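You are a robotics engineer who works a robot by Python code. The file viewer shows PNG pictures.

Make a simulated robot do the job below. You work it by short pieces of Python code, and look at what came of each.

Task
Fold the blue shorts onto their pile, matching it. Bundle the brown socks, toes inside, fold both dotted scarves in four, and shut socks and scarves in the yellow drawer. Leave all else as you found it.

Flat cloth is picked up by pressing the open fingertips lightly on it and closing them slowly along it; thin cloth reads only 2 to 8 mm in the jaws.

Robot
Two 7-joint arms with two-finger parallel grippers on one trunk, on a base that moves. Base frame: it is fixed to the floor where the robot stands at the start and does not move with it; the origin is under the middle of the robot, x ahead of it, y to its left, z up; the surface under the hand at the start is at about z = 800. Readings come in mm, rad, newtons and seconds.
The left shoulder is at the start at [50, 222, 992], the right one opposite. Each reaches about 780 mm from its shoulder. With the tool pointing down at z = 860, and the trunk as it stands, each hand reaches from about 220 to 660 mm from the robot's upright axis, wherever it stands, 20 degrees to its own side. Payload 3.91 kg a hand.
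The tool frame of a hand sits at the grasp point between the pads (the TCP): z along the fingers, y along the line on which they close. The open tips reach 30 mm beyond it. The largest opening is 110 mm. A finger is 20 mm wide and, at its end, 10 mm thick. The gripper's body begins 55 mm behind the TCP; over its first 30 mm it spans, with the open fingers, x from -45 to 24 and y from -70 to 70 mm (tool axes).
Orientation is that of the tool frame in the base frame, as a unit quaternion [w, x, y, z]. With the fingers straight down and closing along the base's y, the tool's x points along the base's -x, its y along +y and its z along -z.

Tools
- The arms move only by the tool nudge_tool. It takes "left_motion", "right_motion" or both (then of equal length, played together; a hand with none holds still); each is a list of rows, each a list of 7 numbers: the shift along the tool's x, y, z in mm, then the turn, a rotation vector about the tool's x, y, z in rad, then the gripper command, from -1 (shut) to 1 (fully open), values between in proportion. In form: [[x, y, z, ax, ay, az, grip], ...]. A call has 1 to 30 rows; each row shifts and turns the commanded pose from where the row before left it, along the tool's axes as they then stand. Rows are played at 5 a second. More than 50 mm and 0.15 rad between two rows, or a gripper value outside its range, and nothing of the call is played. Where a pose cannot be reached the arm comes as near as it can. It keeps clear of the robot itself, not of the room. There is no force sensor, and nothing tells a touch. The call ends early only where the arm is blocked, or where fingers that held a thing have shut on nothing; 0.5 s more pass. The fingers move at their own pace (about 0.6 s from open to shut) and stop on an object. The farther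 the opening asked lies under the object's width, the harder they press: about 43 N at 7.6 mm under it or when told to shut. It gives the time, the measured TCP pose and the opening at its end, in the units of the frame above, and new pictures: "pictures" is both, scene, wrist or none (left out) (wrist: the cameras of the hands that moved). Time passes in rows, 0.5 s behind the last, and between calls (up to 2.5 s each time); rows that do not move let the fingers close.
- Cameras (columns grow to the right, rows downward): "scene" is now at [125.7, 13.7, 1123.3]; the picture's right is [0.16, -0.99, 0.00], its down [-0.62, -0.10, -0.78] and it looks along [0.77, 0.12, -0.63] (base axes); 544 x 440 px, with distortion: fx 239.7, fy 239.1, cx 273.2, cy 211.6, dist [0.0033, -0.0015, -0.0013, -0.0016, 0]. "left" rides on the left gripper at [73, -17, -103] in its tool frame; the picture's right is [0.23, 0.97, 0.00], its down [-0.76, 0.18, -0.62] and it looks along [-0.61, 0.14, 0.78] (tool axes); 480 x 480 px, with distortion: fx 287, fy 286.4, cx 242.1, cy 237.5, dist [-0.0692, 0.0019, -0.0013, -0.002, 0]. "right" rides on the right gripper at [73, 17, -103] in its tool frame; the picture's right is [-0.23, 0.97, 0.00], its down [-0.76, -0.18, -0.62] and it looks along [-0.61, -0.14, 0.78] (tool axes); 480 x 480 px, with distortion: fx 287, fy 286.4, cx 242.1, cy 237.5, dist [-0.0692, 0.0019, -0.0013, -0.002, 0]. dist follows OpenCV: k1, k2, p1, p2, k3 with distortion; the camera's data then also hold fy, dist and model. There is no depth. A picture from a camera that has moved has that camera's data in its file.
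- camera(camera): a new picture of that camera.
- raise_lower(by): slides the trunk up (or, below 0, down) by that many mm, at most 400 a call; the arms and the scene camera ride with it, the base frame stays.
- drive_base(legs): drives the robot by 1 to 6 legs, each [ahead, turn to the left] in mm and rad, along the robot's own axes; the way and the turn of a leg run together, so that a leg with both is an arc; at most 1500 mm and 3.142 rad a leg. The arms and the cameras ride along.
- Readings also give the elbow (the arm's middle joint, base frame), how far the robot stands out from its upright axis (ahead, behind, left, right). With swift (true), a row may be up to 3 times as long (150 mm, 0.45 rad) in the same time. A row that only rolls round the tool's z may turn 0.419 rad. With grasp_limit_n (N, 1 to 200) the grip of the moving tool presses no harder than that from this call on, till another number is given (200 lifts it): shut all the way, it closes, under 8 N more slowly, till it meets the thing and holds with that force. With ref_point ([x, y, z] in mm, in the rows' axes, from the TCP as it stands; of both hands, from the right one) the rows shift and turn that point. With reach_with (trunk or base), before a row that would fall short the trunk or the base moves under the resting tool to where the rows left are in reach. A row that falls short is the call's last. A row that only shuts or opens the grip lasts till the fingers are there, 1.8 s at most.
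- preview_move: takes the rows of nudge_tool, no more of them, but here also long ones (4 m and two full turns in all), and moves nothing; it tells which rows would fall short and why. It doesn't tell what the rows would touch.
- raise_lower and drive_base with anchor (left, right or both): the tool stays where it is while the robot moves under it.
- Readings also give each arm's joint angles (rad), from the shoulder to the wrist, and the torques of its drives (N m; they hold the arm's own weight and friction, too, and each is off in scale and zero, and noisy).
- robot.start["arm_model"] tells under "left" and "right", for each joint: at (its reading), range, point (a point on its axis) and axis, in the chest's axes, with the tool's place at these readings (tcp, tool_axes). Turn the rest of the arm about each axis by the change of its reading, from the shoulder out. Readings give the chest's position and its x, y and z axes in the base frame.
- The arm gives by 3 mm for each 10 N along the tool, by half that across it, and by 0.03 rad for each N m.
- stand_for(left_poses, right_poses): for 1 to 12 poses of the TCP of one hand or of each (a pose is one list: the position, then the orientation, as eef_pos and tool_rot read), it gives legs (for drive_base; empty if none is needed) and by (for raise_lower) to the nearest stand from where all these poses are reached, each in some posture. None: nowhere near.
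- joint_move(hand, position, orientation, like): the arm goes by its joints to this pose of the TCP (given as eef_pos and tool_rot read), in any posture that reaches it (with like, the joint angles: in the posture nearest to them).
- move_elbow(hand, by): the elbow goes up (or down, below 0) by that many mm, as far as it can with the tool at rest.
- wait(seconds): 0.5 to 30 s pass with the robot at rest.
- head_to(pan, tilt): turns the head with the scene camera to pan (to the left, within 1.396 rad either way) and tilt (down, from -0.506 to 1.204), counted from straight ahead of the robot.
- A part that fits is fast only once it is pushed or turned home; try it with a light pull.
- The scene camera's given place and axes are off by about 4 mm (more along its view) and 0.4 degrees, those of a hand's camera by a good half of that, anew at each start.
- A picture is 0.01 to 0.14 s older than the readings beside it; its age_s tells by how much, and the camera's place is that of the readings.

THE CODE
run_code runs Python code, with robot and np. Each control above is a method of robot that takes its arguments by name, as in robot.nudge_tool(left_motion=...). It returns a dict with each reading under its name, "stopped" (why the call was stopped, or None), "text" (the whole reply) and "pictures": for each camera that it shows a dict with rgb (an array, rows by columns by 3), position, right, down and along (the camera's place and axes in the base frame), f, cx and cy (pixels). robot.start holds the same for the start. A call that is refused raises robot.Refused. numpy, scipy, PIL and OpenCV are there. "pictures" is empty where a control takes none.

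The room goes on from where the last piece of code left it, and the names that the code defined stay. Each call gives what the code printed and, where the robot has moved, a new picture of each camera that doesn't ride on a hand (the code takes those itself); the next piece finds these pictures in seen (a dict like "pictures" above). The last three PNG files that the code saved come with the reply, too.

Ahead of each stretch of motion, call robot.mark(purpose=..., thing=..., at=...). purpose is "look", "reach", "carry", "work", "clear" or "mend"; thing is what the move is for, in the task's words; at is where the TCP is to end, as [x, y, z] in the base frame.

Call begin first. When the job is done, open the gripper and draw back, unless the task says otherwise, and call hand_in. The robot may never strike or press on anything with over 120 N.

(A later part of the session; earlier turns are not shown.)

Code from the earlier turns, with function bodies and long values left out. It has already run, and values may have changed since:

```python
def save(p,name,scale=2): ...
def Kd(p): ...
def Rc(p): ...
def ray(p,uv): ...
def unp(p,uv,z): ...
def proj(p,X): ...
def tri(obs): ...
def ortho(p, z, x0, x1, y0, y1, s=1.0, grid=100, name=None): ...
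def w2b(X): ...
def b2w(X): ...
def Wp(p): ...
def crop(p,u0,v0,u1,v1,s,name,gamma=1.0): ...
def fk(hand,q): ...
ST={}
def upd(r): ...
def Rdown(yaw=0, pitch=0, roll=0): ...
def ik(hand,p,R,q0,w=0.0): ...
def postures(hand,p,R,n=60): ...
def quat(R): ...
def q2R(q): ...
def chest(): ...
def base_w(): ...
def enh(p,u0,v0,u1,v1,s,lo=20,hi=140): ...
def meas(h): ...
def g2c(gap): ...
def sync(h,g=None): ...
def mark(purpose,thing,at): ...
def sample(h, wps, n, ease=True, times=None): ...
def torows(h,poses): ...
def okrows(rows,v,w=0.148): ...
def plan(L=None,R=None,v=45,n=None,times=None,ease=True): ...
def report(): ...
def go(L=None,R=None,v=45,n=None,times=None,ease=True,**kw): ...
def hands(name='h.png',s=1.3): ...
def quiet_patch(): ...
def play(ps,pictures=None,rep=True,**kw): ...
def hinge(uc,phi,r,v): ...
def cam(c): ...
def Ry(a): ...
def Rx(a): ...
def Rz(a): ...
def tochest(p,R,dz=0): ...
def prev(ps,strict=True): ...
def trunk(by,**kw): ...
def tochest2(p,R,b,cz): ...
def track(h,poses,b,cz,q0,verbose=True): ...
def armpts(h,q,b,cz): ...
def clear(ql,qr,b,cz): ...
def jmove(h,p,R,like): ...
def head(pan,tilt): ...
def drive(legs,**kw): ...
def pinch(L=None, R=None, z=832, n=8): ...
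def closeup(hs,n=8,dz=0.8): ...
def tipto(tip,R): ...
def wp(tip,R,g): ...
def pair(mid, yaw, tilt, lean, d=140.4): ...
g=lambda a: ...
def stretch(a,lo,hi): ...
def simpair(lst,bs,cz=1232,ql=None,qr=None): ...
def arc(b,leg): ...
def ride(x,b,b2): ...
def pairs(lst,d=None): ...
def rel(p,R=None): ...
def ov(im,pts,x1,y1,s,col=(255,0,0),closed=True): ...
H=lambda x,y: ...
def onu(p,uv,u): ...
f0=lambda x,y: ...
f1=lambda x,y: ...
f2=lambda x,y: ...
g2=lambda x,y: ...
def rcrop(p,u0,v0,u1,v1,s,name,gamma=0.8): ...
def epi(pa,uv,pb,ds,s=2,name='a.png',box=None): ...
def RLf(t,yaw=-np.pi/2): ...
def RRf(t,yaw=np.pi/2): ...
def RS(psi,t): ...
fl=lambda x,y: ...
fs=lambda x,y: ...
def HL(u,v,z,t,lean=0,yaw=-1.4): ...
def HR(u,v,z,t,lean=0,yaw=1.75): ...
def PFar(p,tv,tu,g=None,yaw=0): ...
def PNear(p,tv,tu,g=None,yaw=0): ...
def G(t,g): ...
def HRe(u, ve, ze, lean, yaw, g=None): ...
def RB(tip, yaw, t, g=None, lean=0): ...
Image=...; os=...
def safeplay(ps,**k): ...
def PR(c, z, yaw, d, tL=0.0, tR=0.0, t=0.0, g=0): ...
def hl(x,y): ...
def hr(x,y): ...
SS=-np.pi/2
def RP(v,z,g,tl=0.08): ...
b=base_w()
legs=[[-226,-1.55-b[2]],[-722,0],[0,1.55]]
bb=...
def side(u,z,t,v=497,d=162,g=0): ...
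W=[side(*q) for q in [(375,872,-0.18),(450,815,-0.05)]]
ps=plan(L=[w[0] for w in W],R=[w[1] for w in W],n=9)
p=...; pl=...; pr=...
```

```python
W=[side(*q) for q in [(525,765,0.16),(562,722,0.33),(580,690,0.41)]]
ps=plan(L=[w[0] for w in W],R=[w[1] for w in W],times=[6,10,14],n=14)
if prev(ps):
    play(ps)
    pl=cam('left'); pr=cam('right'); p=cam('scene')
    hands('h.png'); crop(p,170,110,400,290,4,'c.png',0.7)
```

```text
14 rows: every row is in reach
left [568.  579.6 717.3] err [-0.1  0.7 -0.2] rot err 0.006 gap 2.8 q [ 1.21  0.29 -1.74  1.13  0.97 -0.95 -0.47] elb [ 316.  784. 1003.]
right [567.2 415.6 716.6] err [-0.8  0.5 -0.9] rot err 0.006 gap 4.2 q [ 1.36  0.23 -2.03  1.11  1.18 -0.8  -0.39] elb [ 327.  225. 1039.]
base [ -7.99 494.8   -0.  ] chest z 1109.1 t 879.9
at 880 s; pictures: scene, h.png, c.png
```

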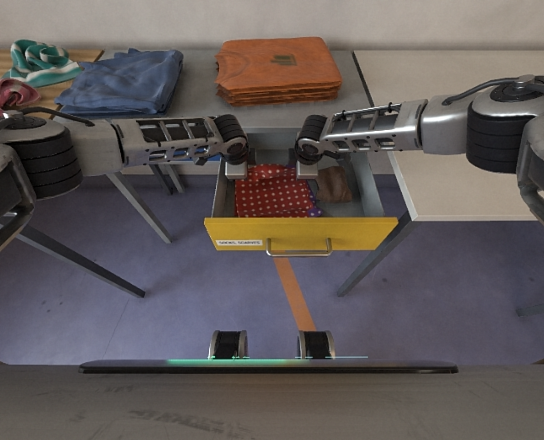

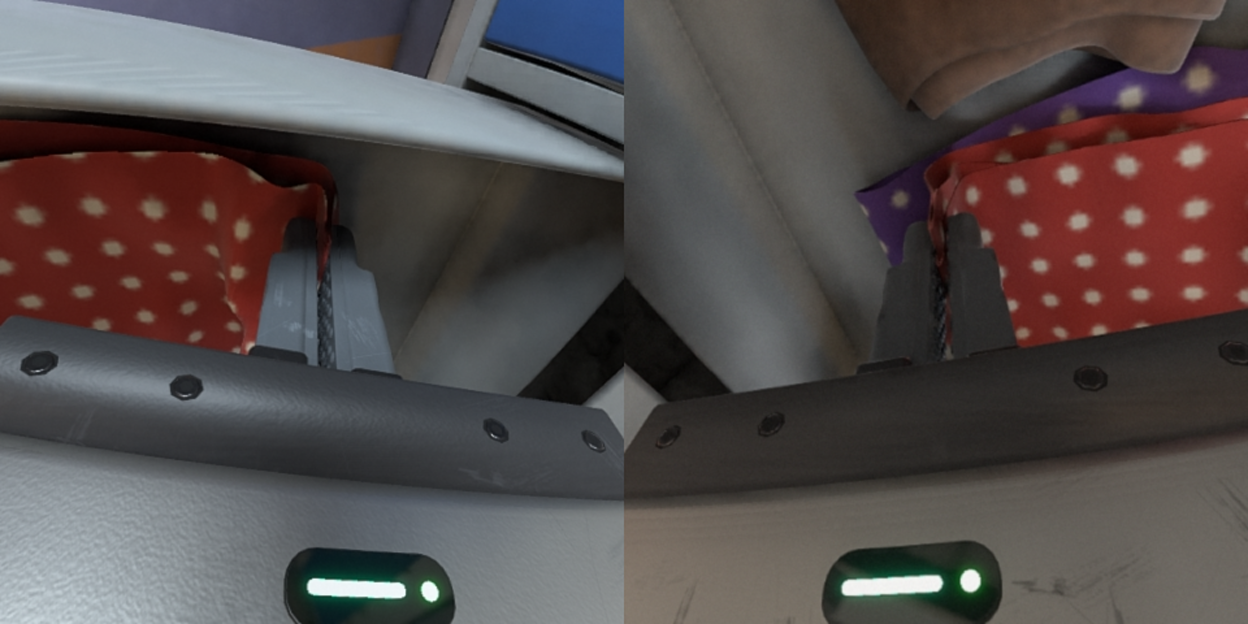

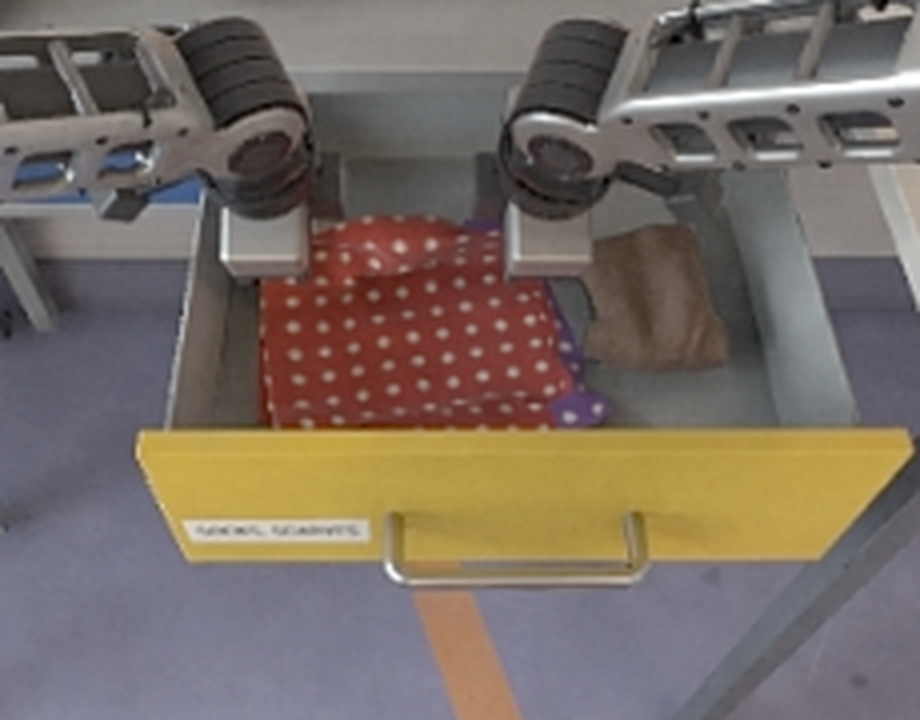

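```python
mark('clear','red dotted scarf',[490,497,890])
W=[side(589,693,0.5,g=32),side(568,735,0.42,g=36),side(500,850,0.14,d=210,g=40)]
ps=plan(L=[w[0] for w in W],R=[w[1] for w in W],times=[4,8,14],n=14)
if prev(ps):
    play(ps)
    pl=cam('left'); pr=cam('right'); p=cam('scene')
    hands('h.png'); crop(p,190,130,370,250,6,'c.png',0.6)
    oa=ortho(pl,675,350,720,300,660,2,50,'a.png'); ob=ortho(pr,675,350,720,300,660,2,50,'b.png')
    A_=Image.open('a.png'); B_=Image.open('b.png'); C_=Image.new('RGB',(A_.width+B_.width+10,A_.height)); C_.paste(A_,(0,0)); C_.paste(B_,(A_.width+10,0)); C_.save('a.png'); os.remove('b.png')
```

```text
14 rows: every row is in reach
left [495.6 603.4 880.1] err [-0.3  0.5  0.4] rot err 0.007 gap 39.2 q [ 1.48  0.53 -1.58  1.58  1.38 -1.42 -0.5 ] elb [ 311.  850. 1085.]
right [494.7 391.8 879. ] err [-1.1  0.7 -0.7] rot err 0.007 gap 38.5 q [ 1.7   0.48 -1.89  1.57  1.58 -1.21 -0.49] elb [ 312.  153. 1139.]
base [ -7.99 494.8   -0.  ] chest z 1109.8 t 883.2
at 883 s; pictures: scene, h.png, c.png, a.png
```

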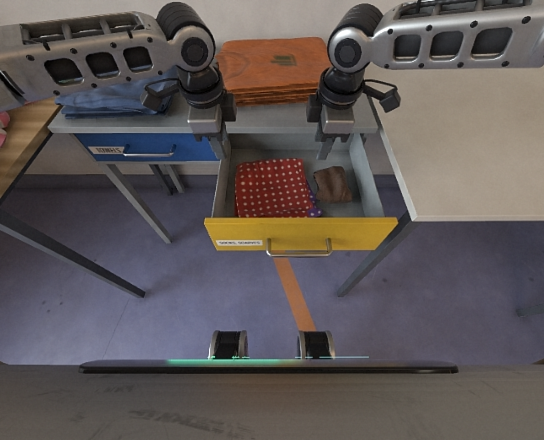

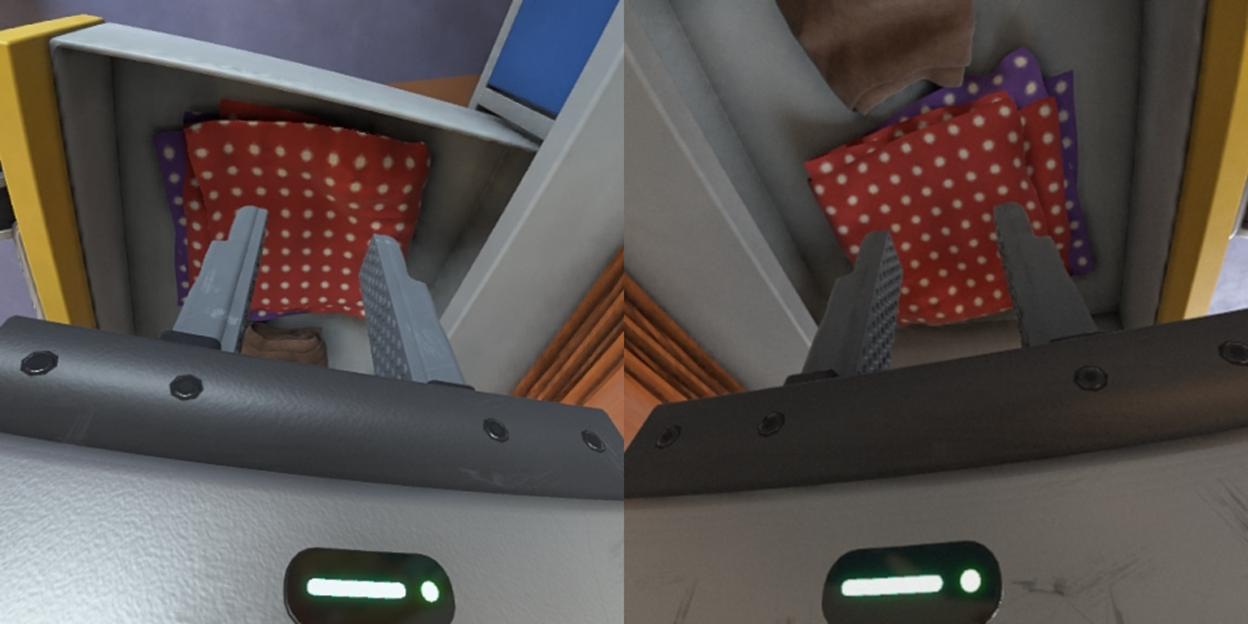

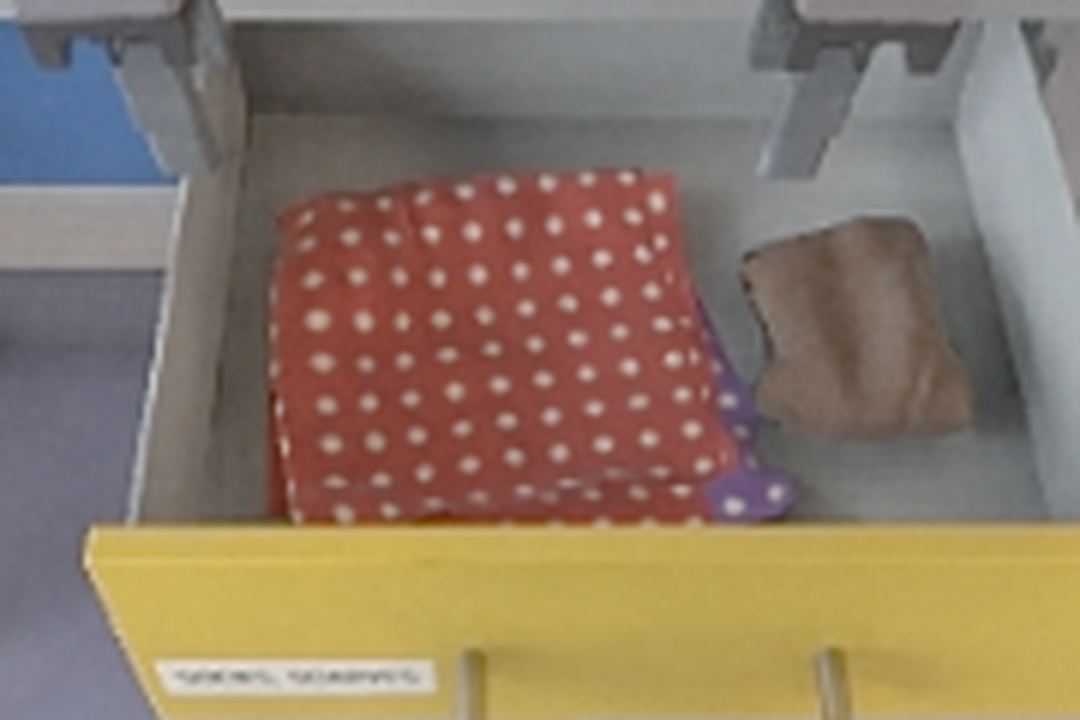

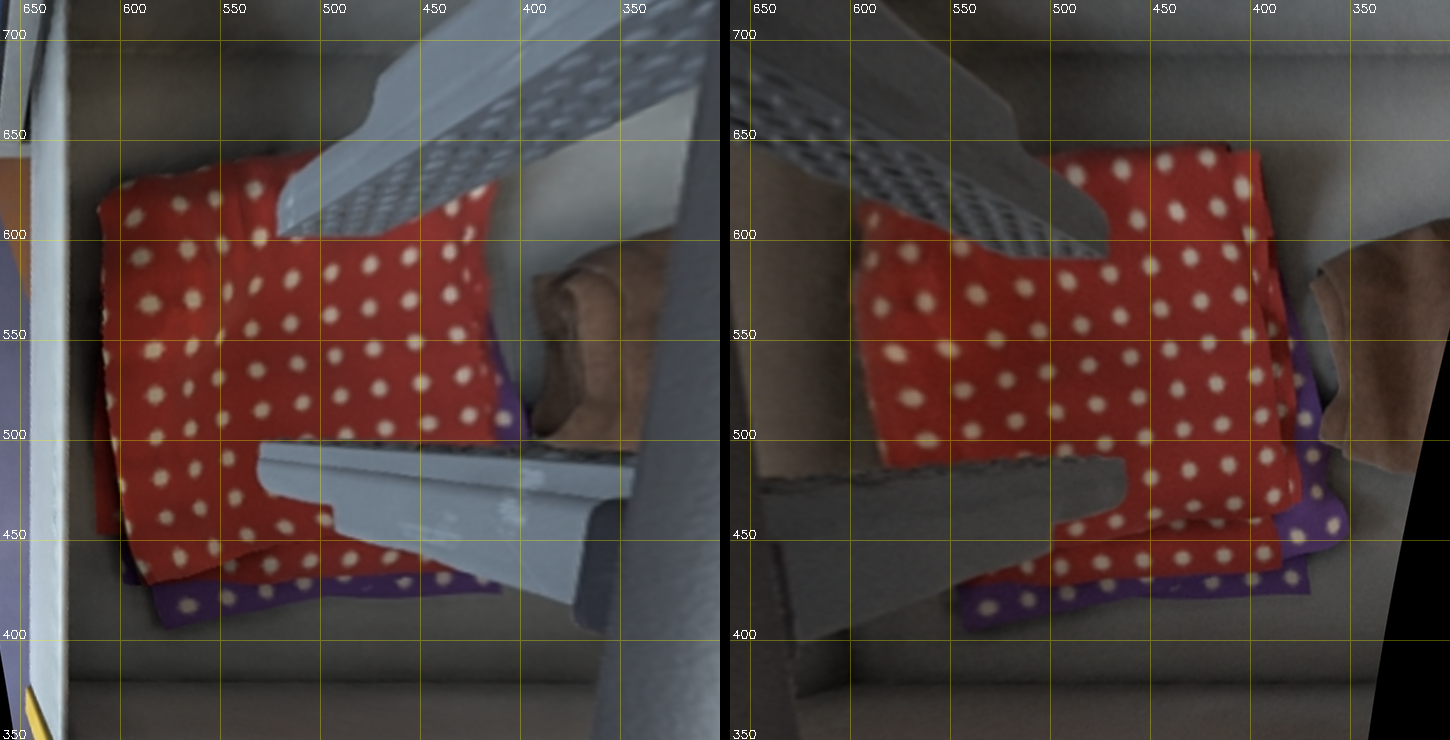

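```python
def PU(u,z,t,v=410,g=0): return G(HR(u,v,z,t,0,np.pi/2),g)
app=[PU(410,850,0.35,400,20),PU(332,805,0.55,408,0),PU(335,738,0.68)]
push=[PU(420,734,0.82),PU(520,729,1.0),PU(600,725,1.12),PU(648,724,1.15)]
b=base_w()
track('right',[w[:2] for w in app+push+[PU(668,724,1.15)]],b,1110,np.array(ST['right_joint angles']))
Lw=[G(HL(440,680,920,0.1,0,-1.55),80),G(HL(380,730,950,0.08,0,-1.5),105),G(HL(370,740,955,0.08,0,-1.5),108)]
ps=plan(L=Lw,R=app,times=[5,9,13],n=13)
print(prev(ps))
ps_all=plan(R=app+push,n=28); print(prev(ps_all))
```

```text
right [400. 400. 878.] [ 1.71  0.57 -1.92  2.11  1.17 -1.28  0.05] m 0.41 e 0.0 0.00 elb [ 299.  126. 1140.] wr [ 335.  400. 1057.]
right [316. 408. 831.] [ 1.51  0.48 -2.05  2.39  0.65 -1.53  0.51] m 0.12 e 0.0 0.00 elb [ 312.  151. 1083.] wr [217. 408. 993.]
right [316. 410. 761.] [ 1.32  0.39 -2.23  2.25  0.29 -1.56  0.63] m 0.26 e 0.0 0.00 elb [ 311.  174. 1029.] wr [197. 410. 909.]
right [398. 410. 754.] [ 1.37  0.39 -2.23  2.03  0.21 -1.41  0.59] m 0.33 e 0.0 0.00 elb [ 314.  174. 1040.] wr [259. 410. 884.]
right [495. 410. 745.] [ 1.35  0.33 -2.24  1.7   0.08 -1.23  0.6 ] m 0.32 e 0.0 0.00 elb [ 318.  191. 1035.] wr [335. 410. 848.]
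right [573. 410. 738.] [ 1.3   0.23 -2.24  1.35 -0.   -1.05  0.64] m 0.33 e 0.0 0.00 elb [ 320.  218. 1020.] wr [402. 410. 821.]
right [621. 410. 736.] [ 1.27  0.16 -2.22  1.09 -0.   -0.89  0.64] m 0.34 e 0.0 0.00 elb [ 320.  241. 1010.] wr [447. 410. 814.]
right [641. 410. 736.] [ 1.25  0.12 -2.22  0.97  0.01 -0.81  0.63] m 0.35 e 0.0 0.00 elb [ 320.  253. 1006.] wr [467. 410. 814.]
13 rows: every row is in reach
True
28 rows: every row is in reach
True
at 883 s; pictures: scene
```

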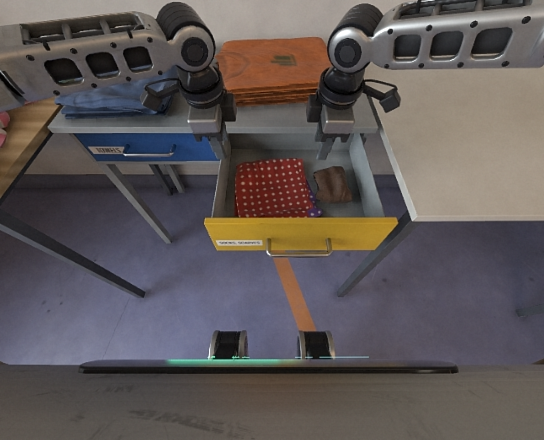

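```python
mark('reach','yellow drawer',[311,410,761])
app=[PU(410,852,0.35,400,20),PU(327,806,0.55,408,0),PU(331,738,0.68)]
ps=plan(L=Lw,R=app,times=[5,9,13],n=13)
if prev(ps):
    play(ps,rep=False)
    p=cam('scene'); crop(p,170,110,420,300,4,'c.png',0.7)
    mark('work','yellow drawer',[640,410,736])
    ps=plan(R=push,n=20)
    if prev(ps):
        safeplay(ps)
        pr=cam('right'); p=cam('scene')
        crop(p,150,60,420,250,4,'b.png',0.7)
        crop(pr,0,0,480,330,2,'a.png',0.7)
```

```text
13 rows: every row is in reach
20 rows: every row is in reach
left [367.4 740.1 985.3] err [-0.2  0.1  0.4] rot err 0.003 gap 105.0 q [ 1.66  1.11 -1.44  2.15  1.65 -1.69 -0.46] elb [ 195.  976. 1126.]
right [619.  410.7 735. ] err [-1.6  0.7 -1.3] rot err 0.006 gap 0.0 q [ 1.23  0.19 -2.13  1.11 -0.04 -0.9   0.58] elb [ 317.  233. 1000.]
base [ -7.99 494.8   -0.  ] chest z 1109.6 t 890.5
at 891 s; pictures: scene, c.png, b.png, a.png
```

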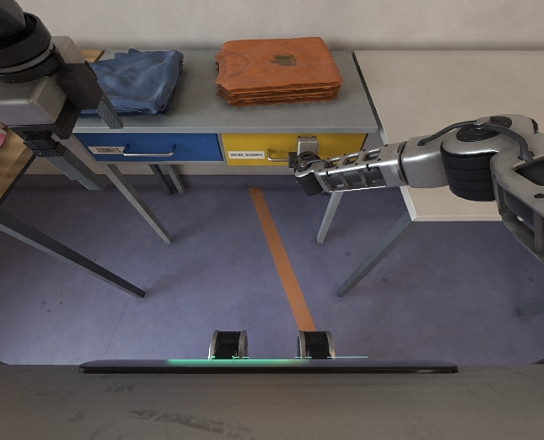

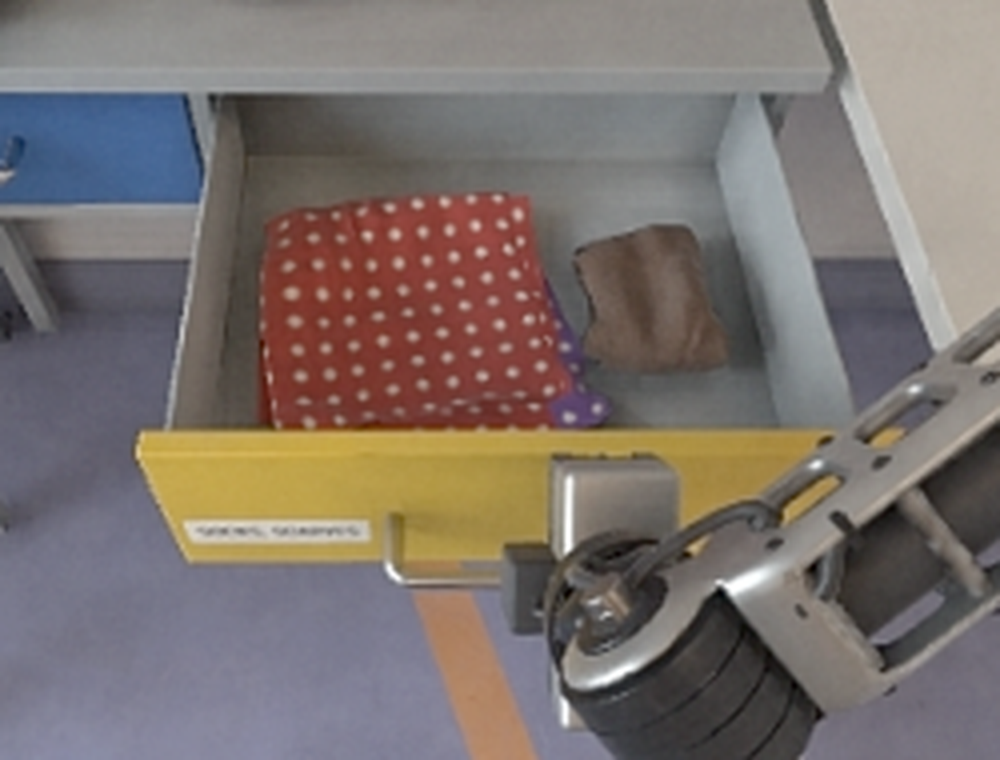

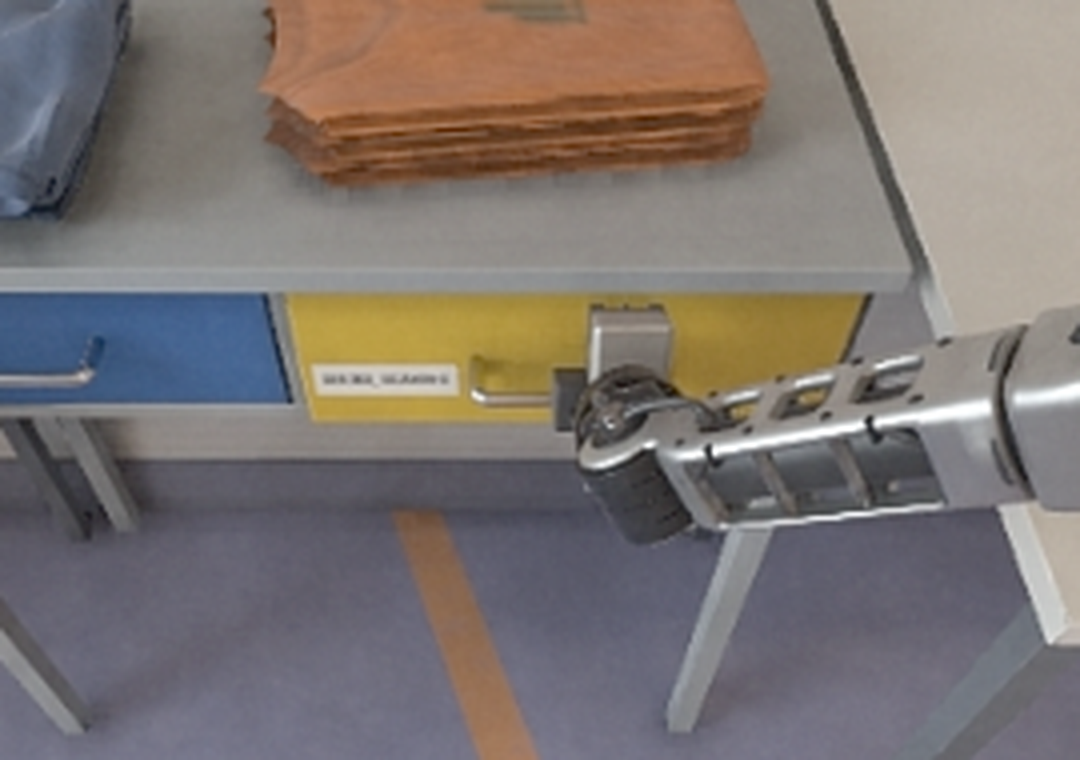

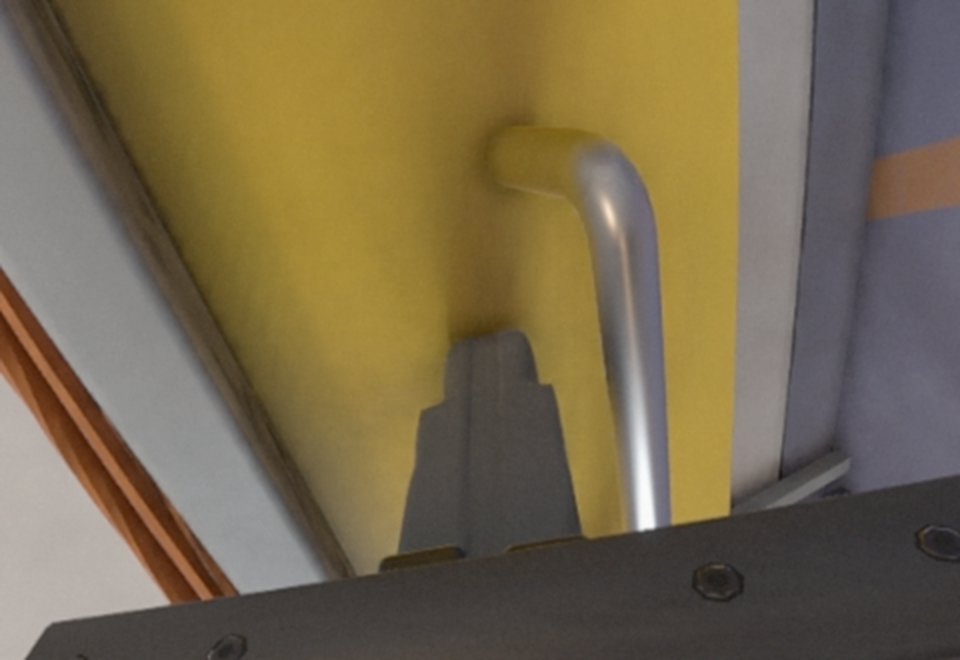

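```python
ps=plan(R=[PU(668,724.5,1.17)],n=6)
if prev(ps):
    safeplay(ps)
    print(ST['right_joint torques'])
    p=cam('scene'); pr=cam('right')
    crop(p,150,110,400,200,4,'b.png',0.7)
    crop(pr,0,0,480,330,2,'a.png',0.7)
```

```text
6 rows: every row is in reach
left [367.3 740.1 985.3] err [-0.3  0.1  0.4] rot err 0.003 gap 105.0 q [ 1.66  1.11 -1.44  2.15  1.65 -1.69 -0.46] elb [ 195.  976. 1126.]
right [639.1 410.6 734.9] err [-1.3  0.6 -1.3] rot err 0.006 gap 0.0 q [ 1.21  0.15 -2.12  0.98 -0.06 -0.82  0.58] elb [315. 246. 994.]
base [ -7.99 494.8   -0.  ] chest z 1109.7 t 892.0
[14.77, -0.43, 4.2, -1.49, -0.15, -0.57, -0.03]
at 892 s; pictures: scene, b.png, a.png
```

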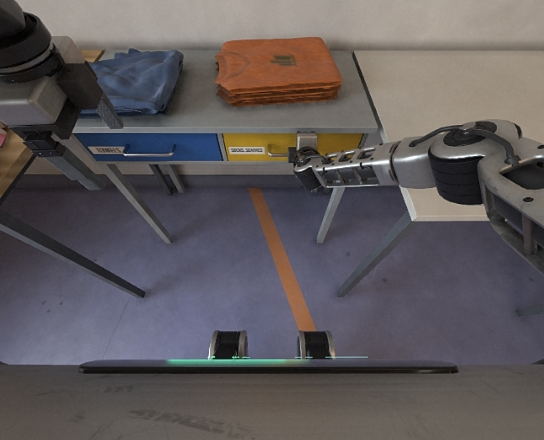

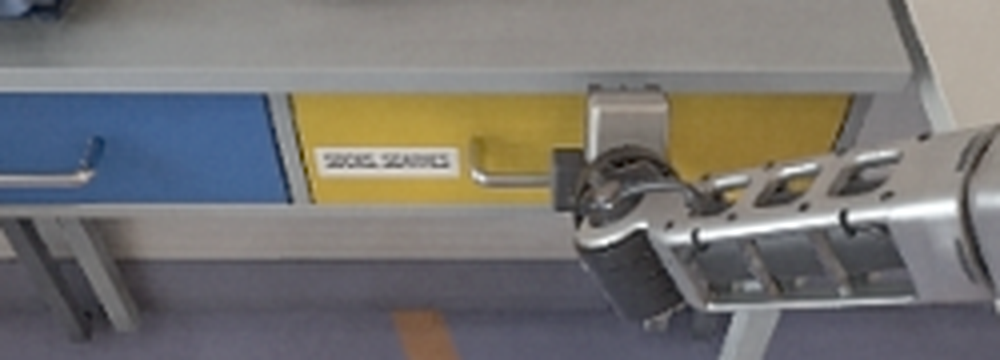

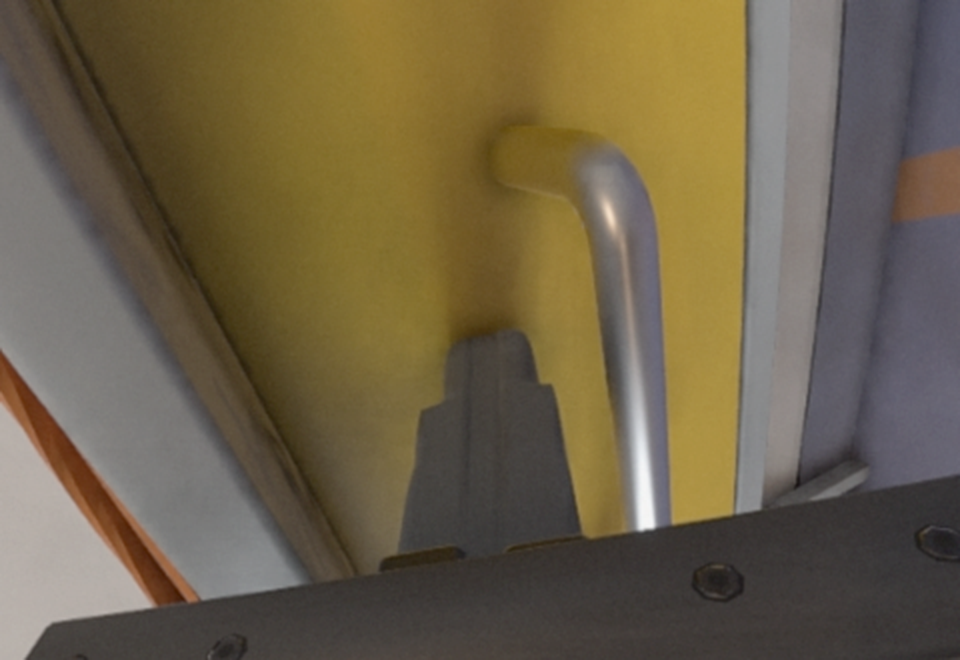

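```python
ps=plan(R=[PU(673,724.5,1.17)],n=2)
if prev(ps):
    safeplay(ps)
    print(ST['right_joint torques'])
```

```text
2 rows: every row is in reach
left [366.6 739.9 985.7] err [-1.1 -0.1  0.8] rot err 0.004 gap 105.0 q [ 1.66  1.11 -1.44  2.15  1.65 -1.69 -0.46] elb [ 194.  976. 1126.]
right [639.  410.7 734.9] err [-6.3  0.7 -1.3] rot err 0.010 gap 0.0 q [ 1.2   0.15 -2.12  0.97 -0.06 -0.82  0.58] elb [315. 247. 994.]
base [ -8.19 494.76  -0.  ] chest z 1109.7 t 893.0
[17.47, -0.53, 5.0, -2.68, -0.63, -0.48, -0.01]
at 893 s; pictures: scene
```

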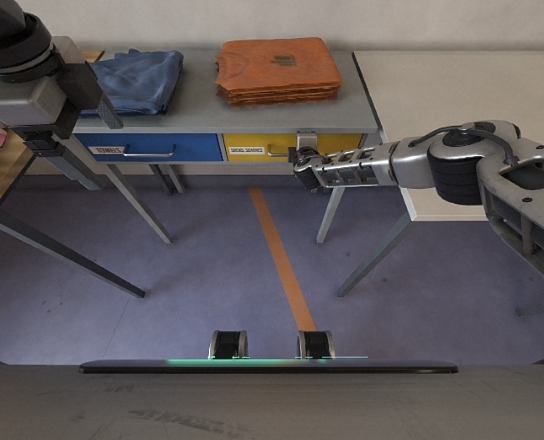

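```python
mark('clear','yellow drawer',[368,270,985])
ps=plan(R=[PU(575,730,1.12,408,0),PU(470,830,0.7,360,60),PU(370,955,0.1,265,108)],times=[4,9,16],n=16)
if prev(ps):
    play(ps)
    imgs=[cam('scene') for i in range(3)]
    p=dict(imgs[0]); p['rgb']=np.mean([i['rgb'].astype(float) for i in imgs],0).astype(np.uint8)
    save(p,'s.png',2)
    crop(p,40,30,400,180,3,'b.png',0.7)
    hands('h.png')
```

```text
16 rows: every row is in reach
left [367.4 740.2 984.8] err [-0.2  0.2 -0.1] rot err 0.003 gap 105.0 q [ 1.66  1.11 -1.44  2.15  1.65 -1.69 -0.46] elb [ 194.  977. 1126.]
right [367.1 265.  984.6] err [ 0.1 -0.  -0.3] rot err 0.006 gap 106.0 q [ 2.12  1.04 -1.97  2.15  1.76 -1.45 -0.52] elb [ 186.   27. 1189.]
base [ -7.99 494.8   -0.  ] chest z 1109.9 t 896.5
at 897 s; pictures: scene, s.png, b.png, h.png
```

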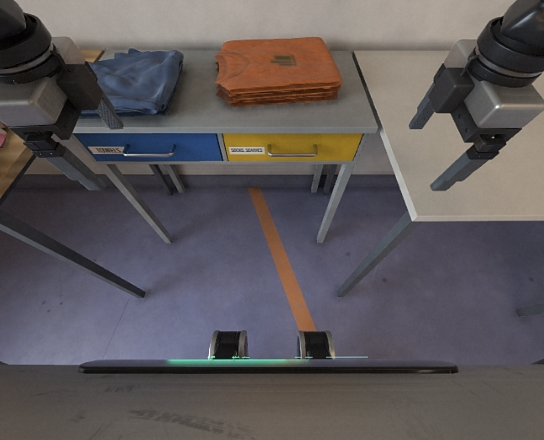

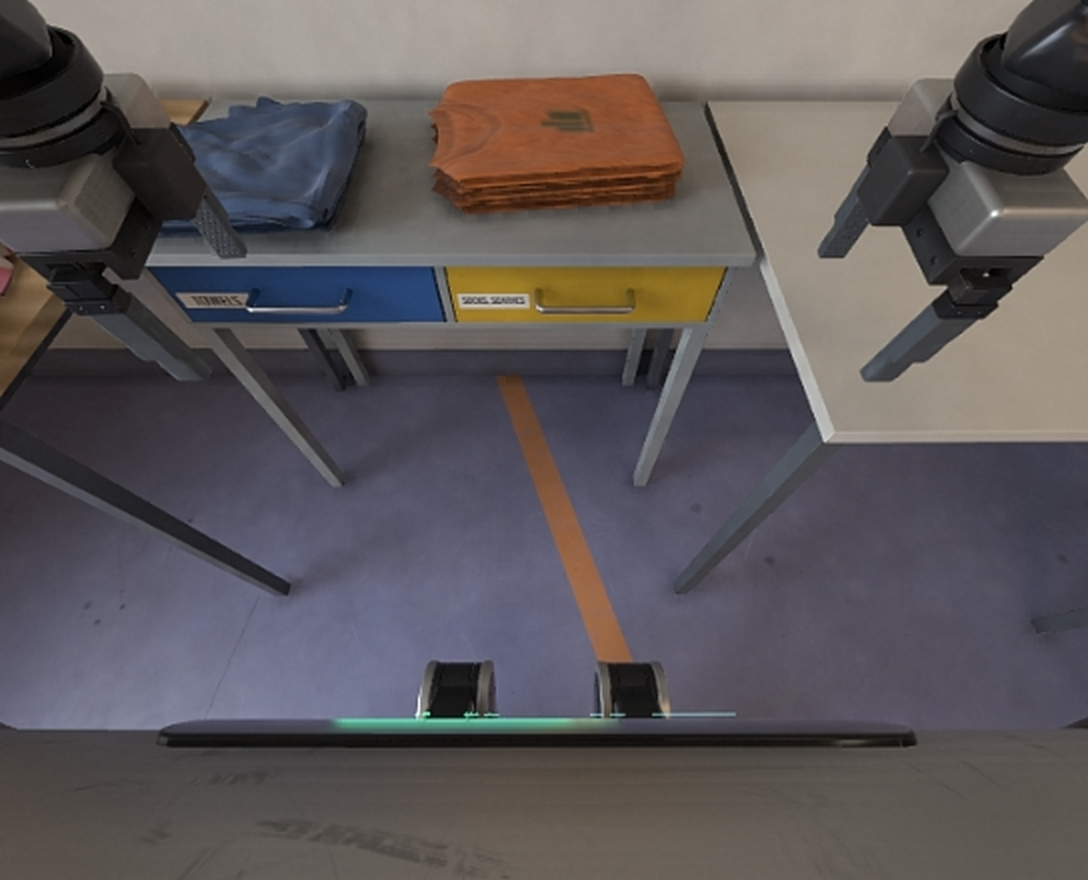

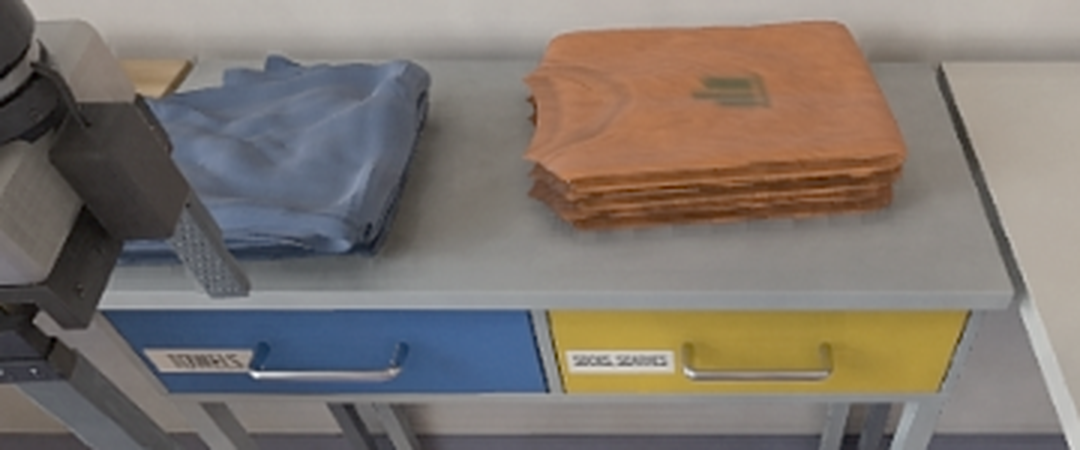

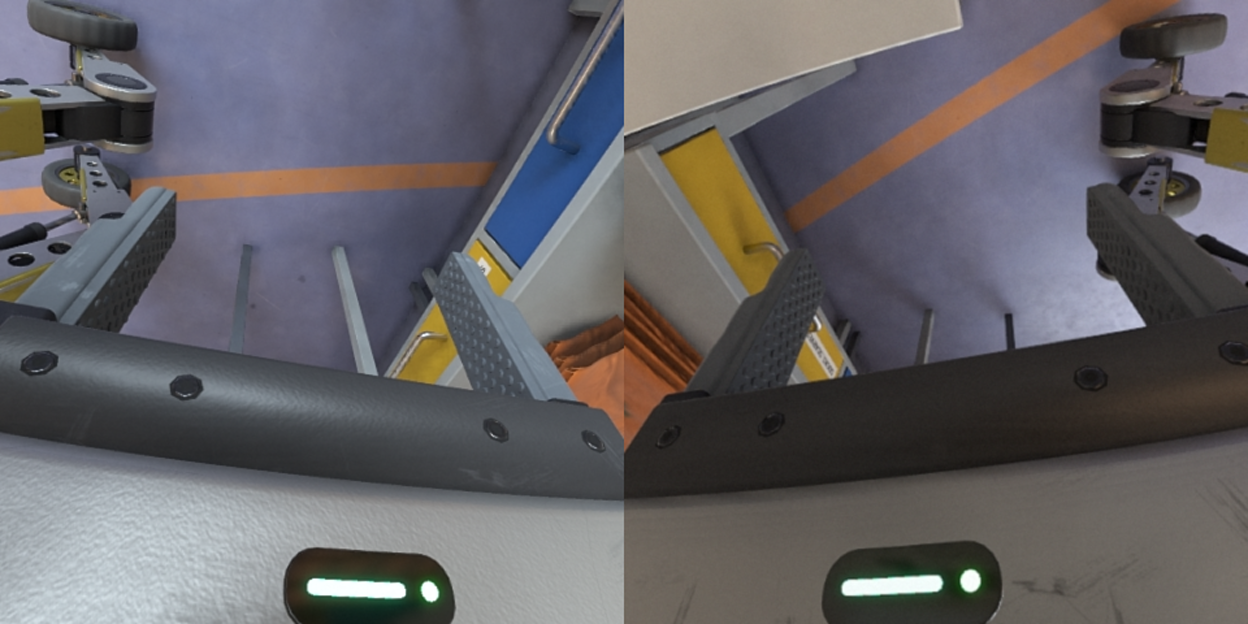

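Request:
hand_in()

```text
Handed in.
```

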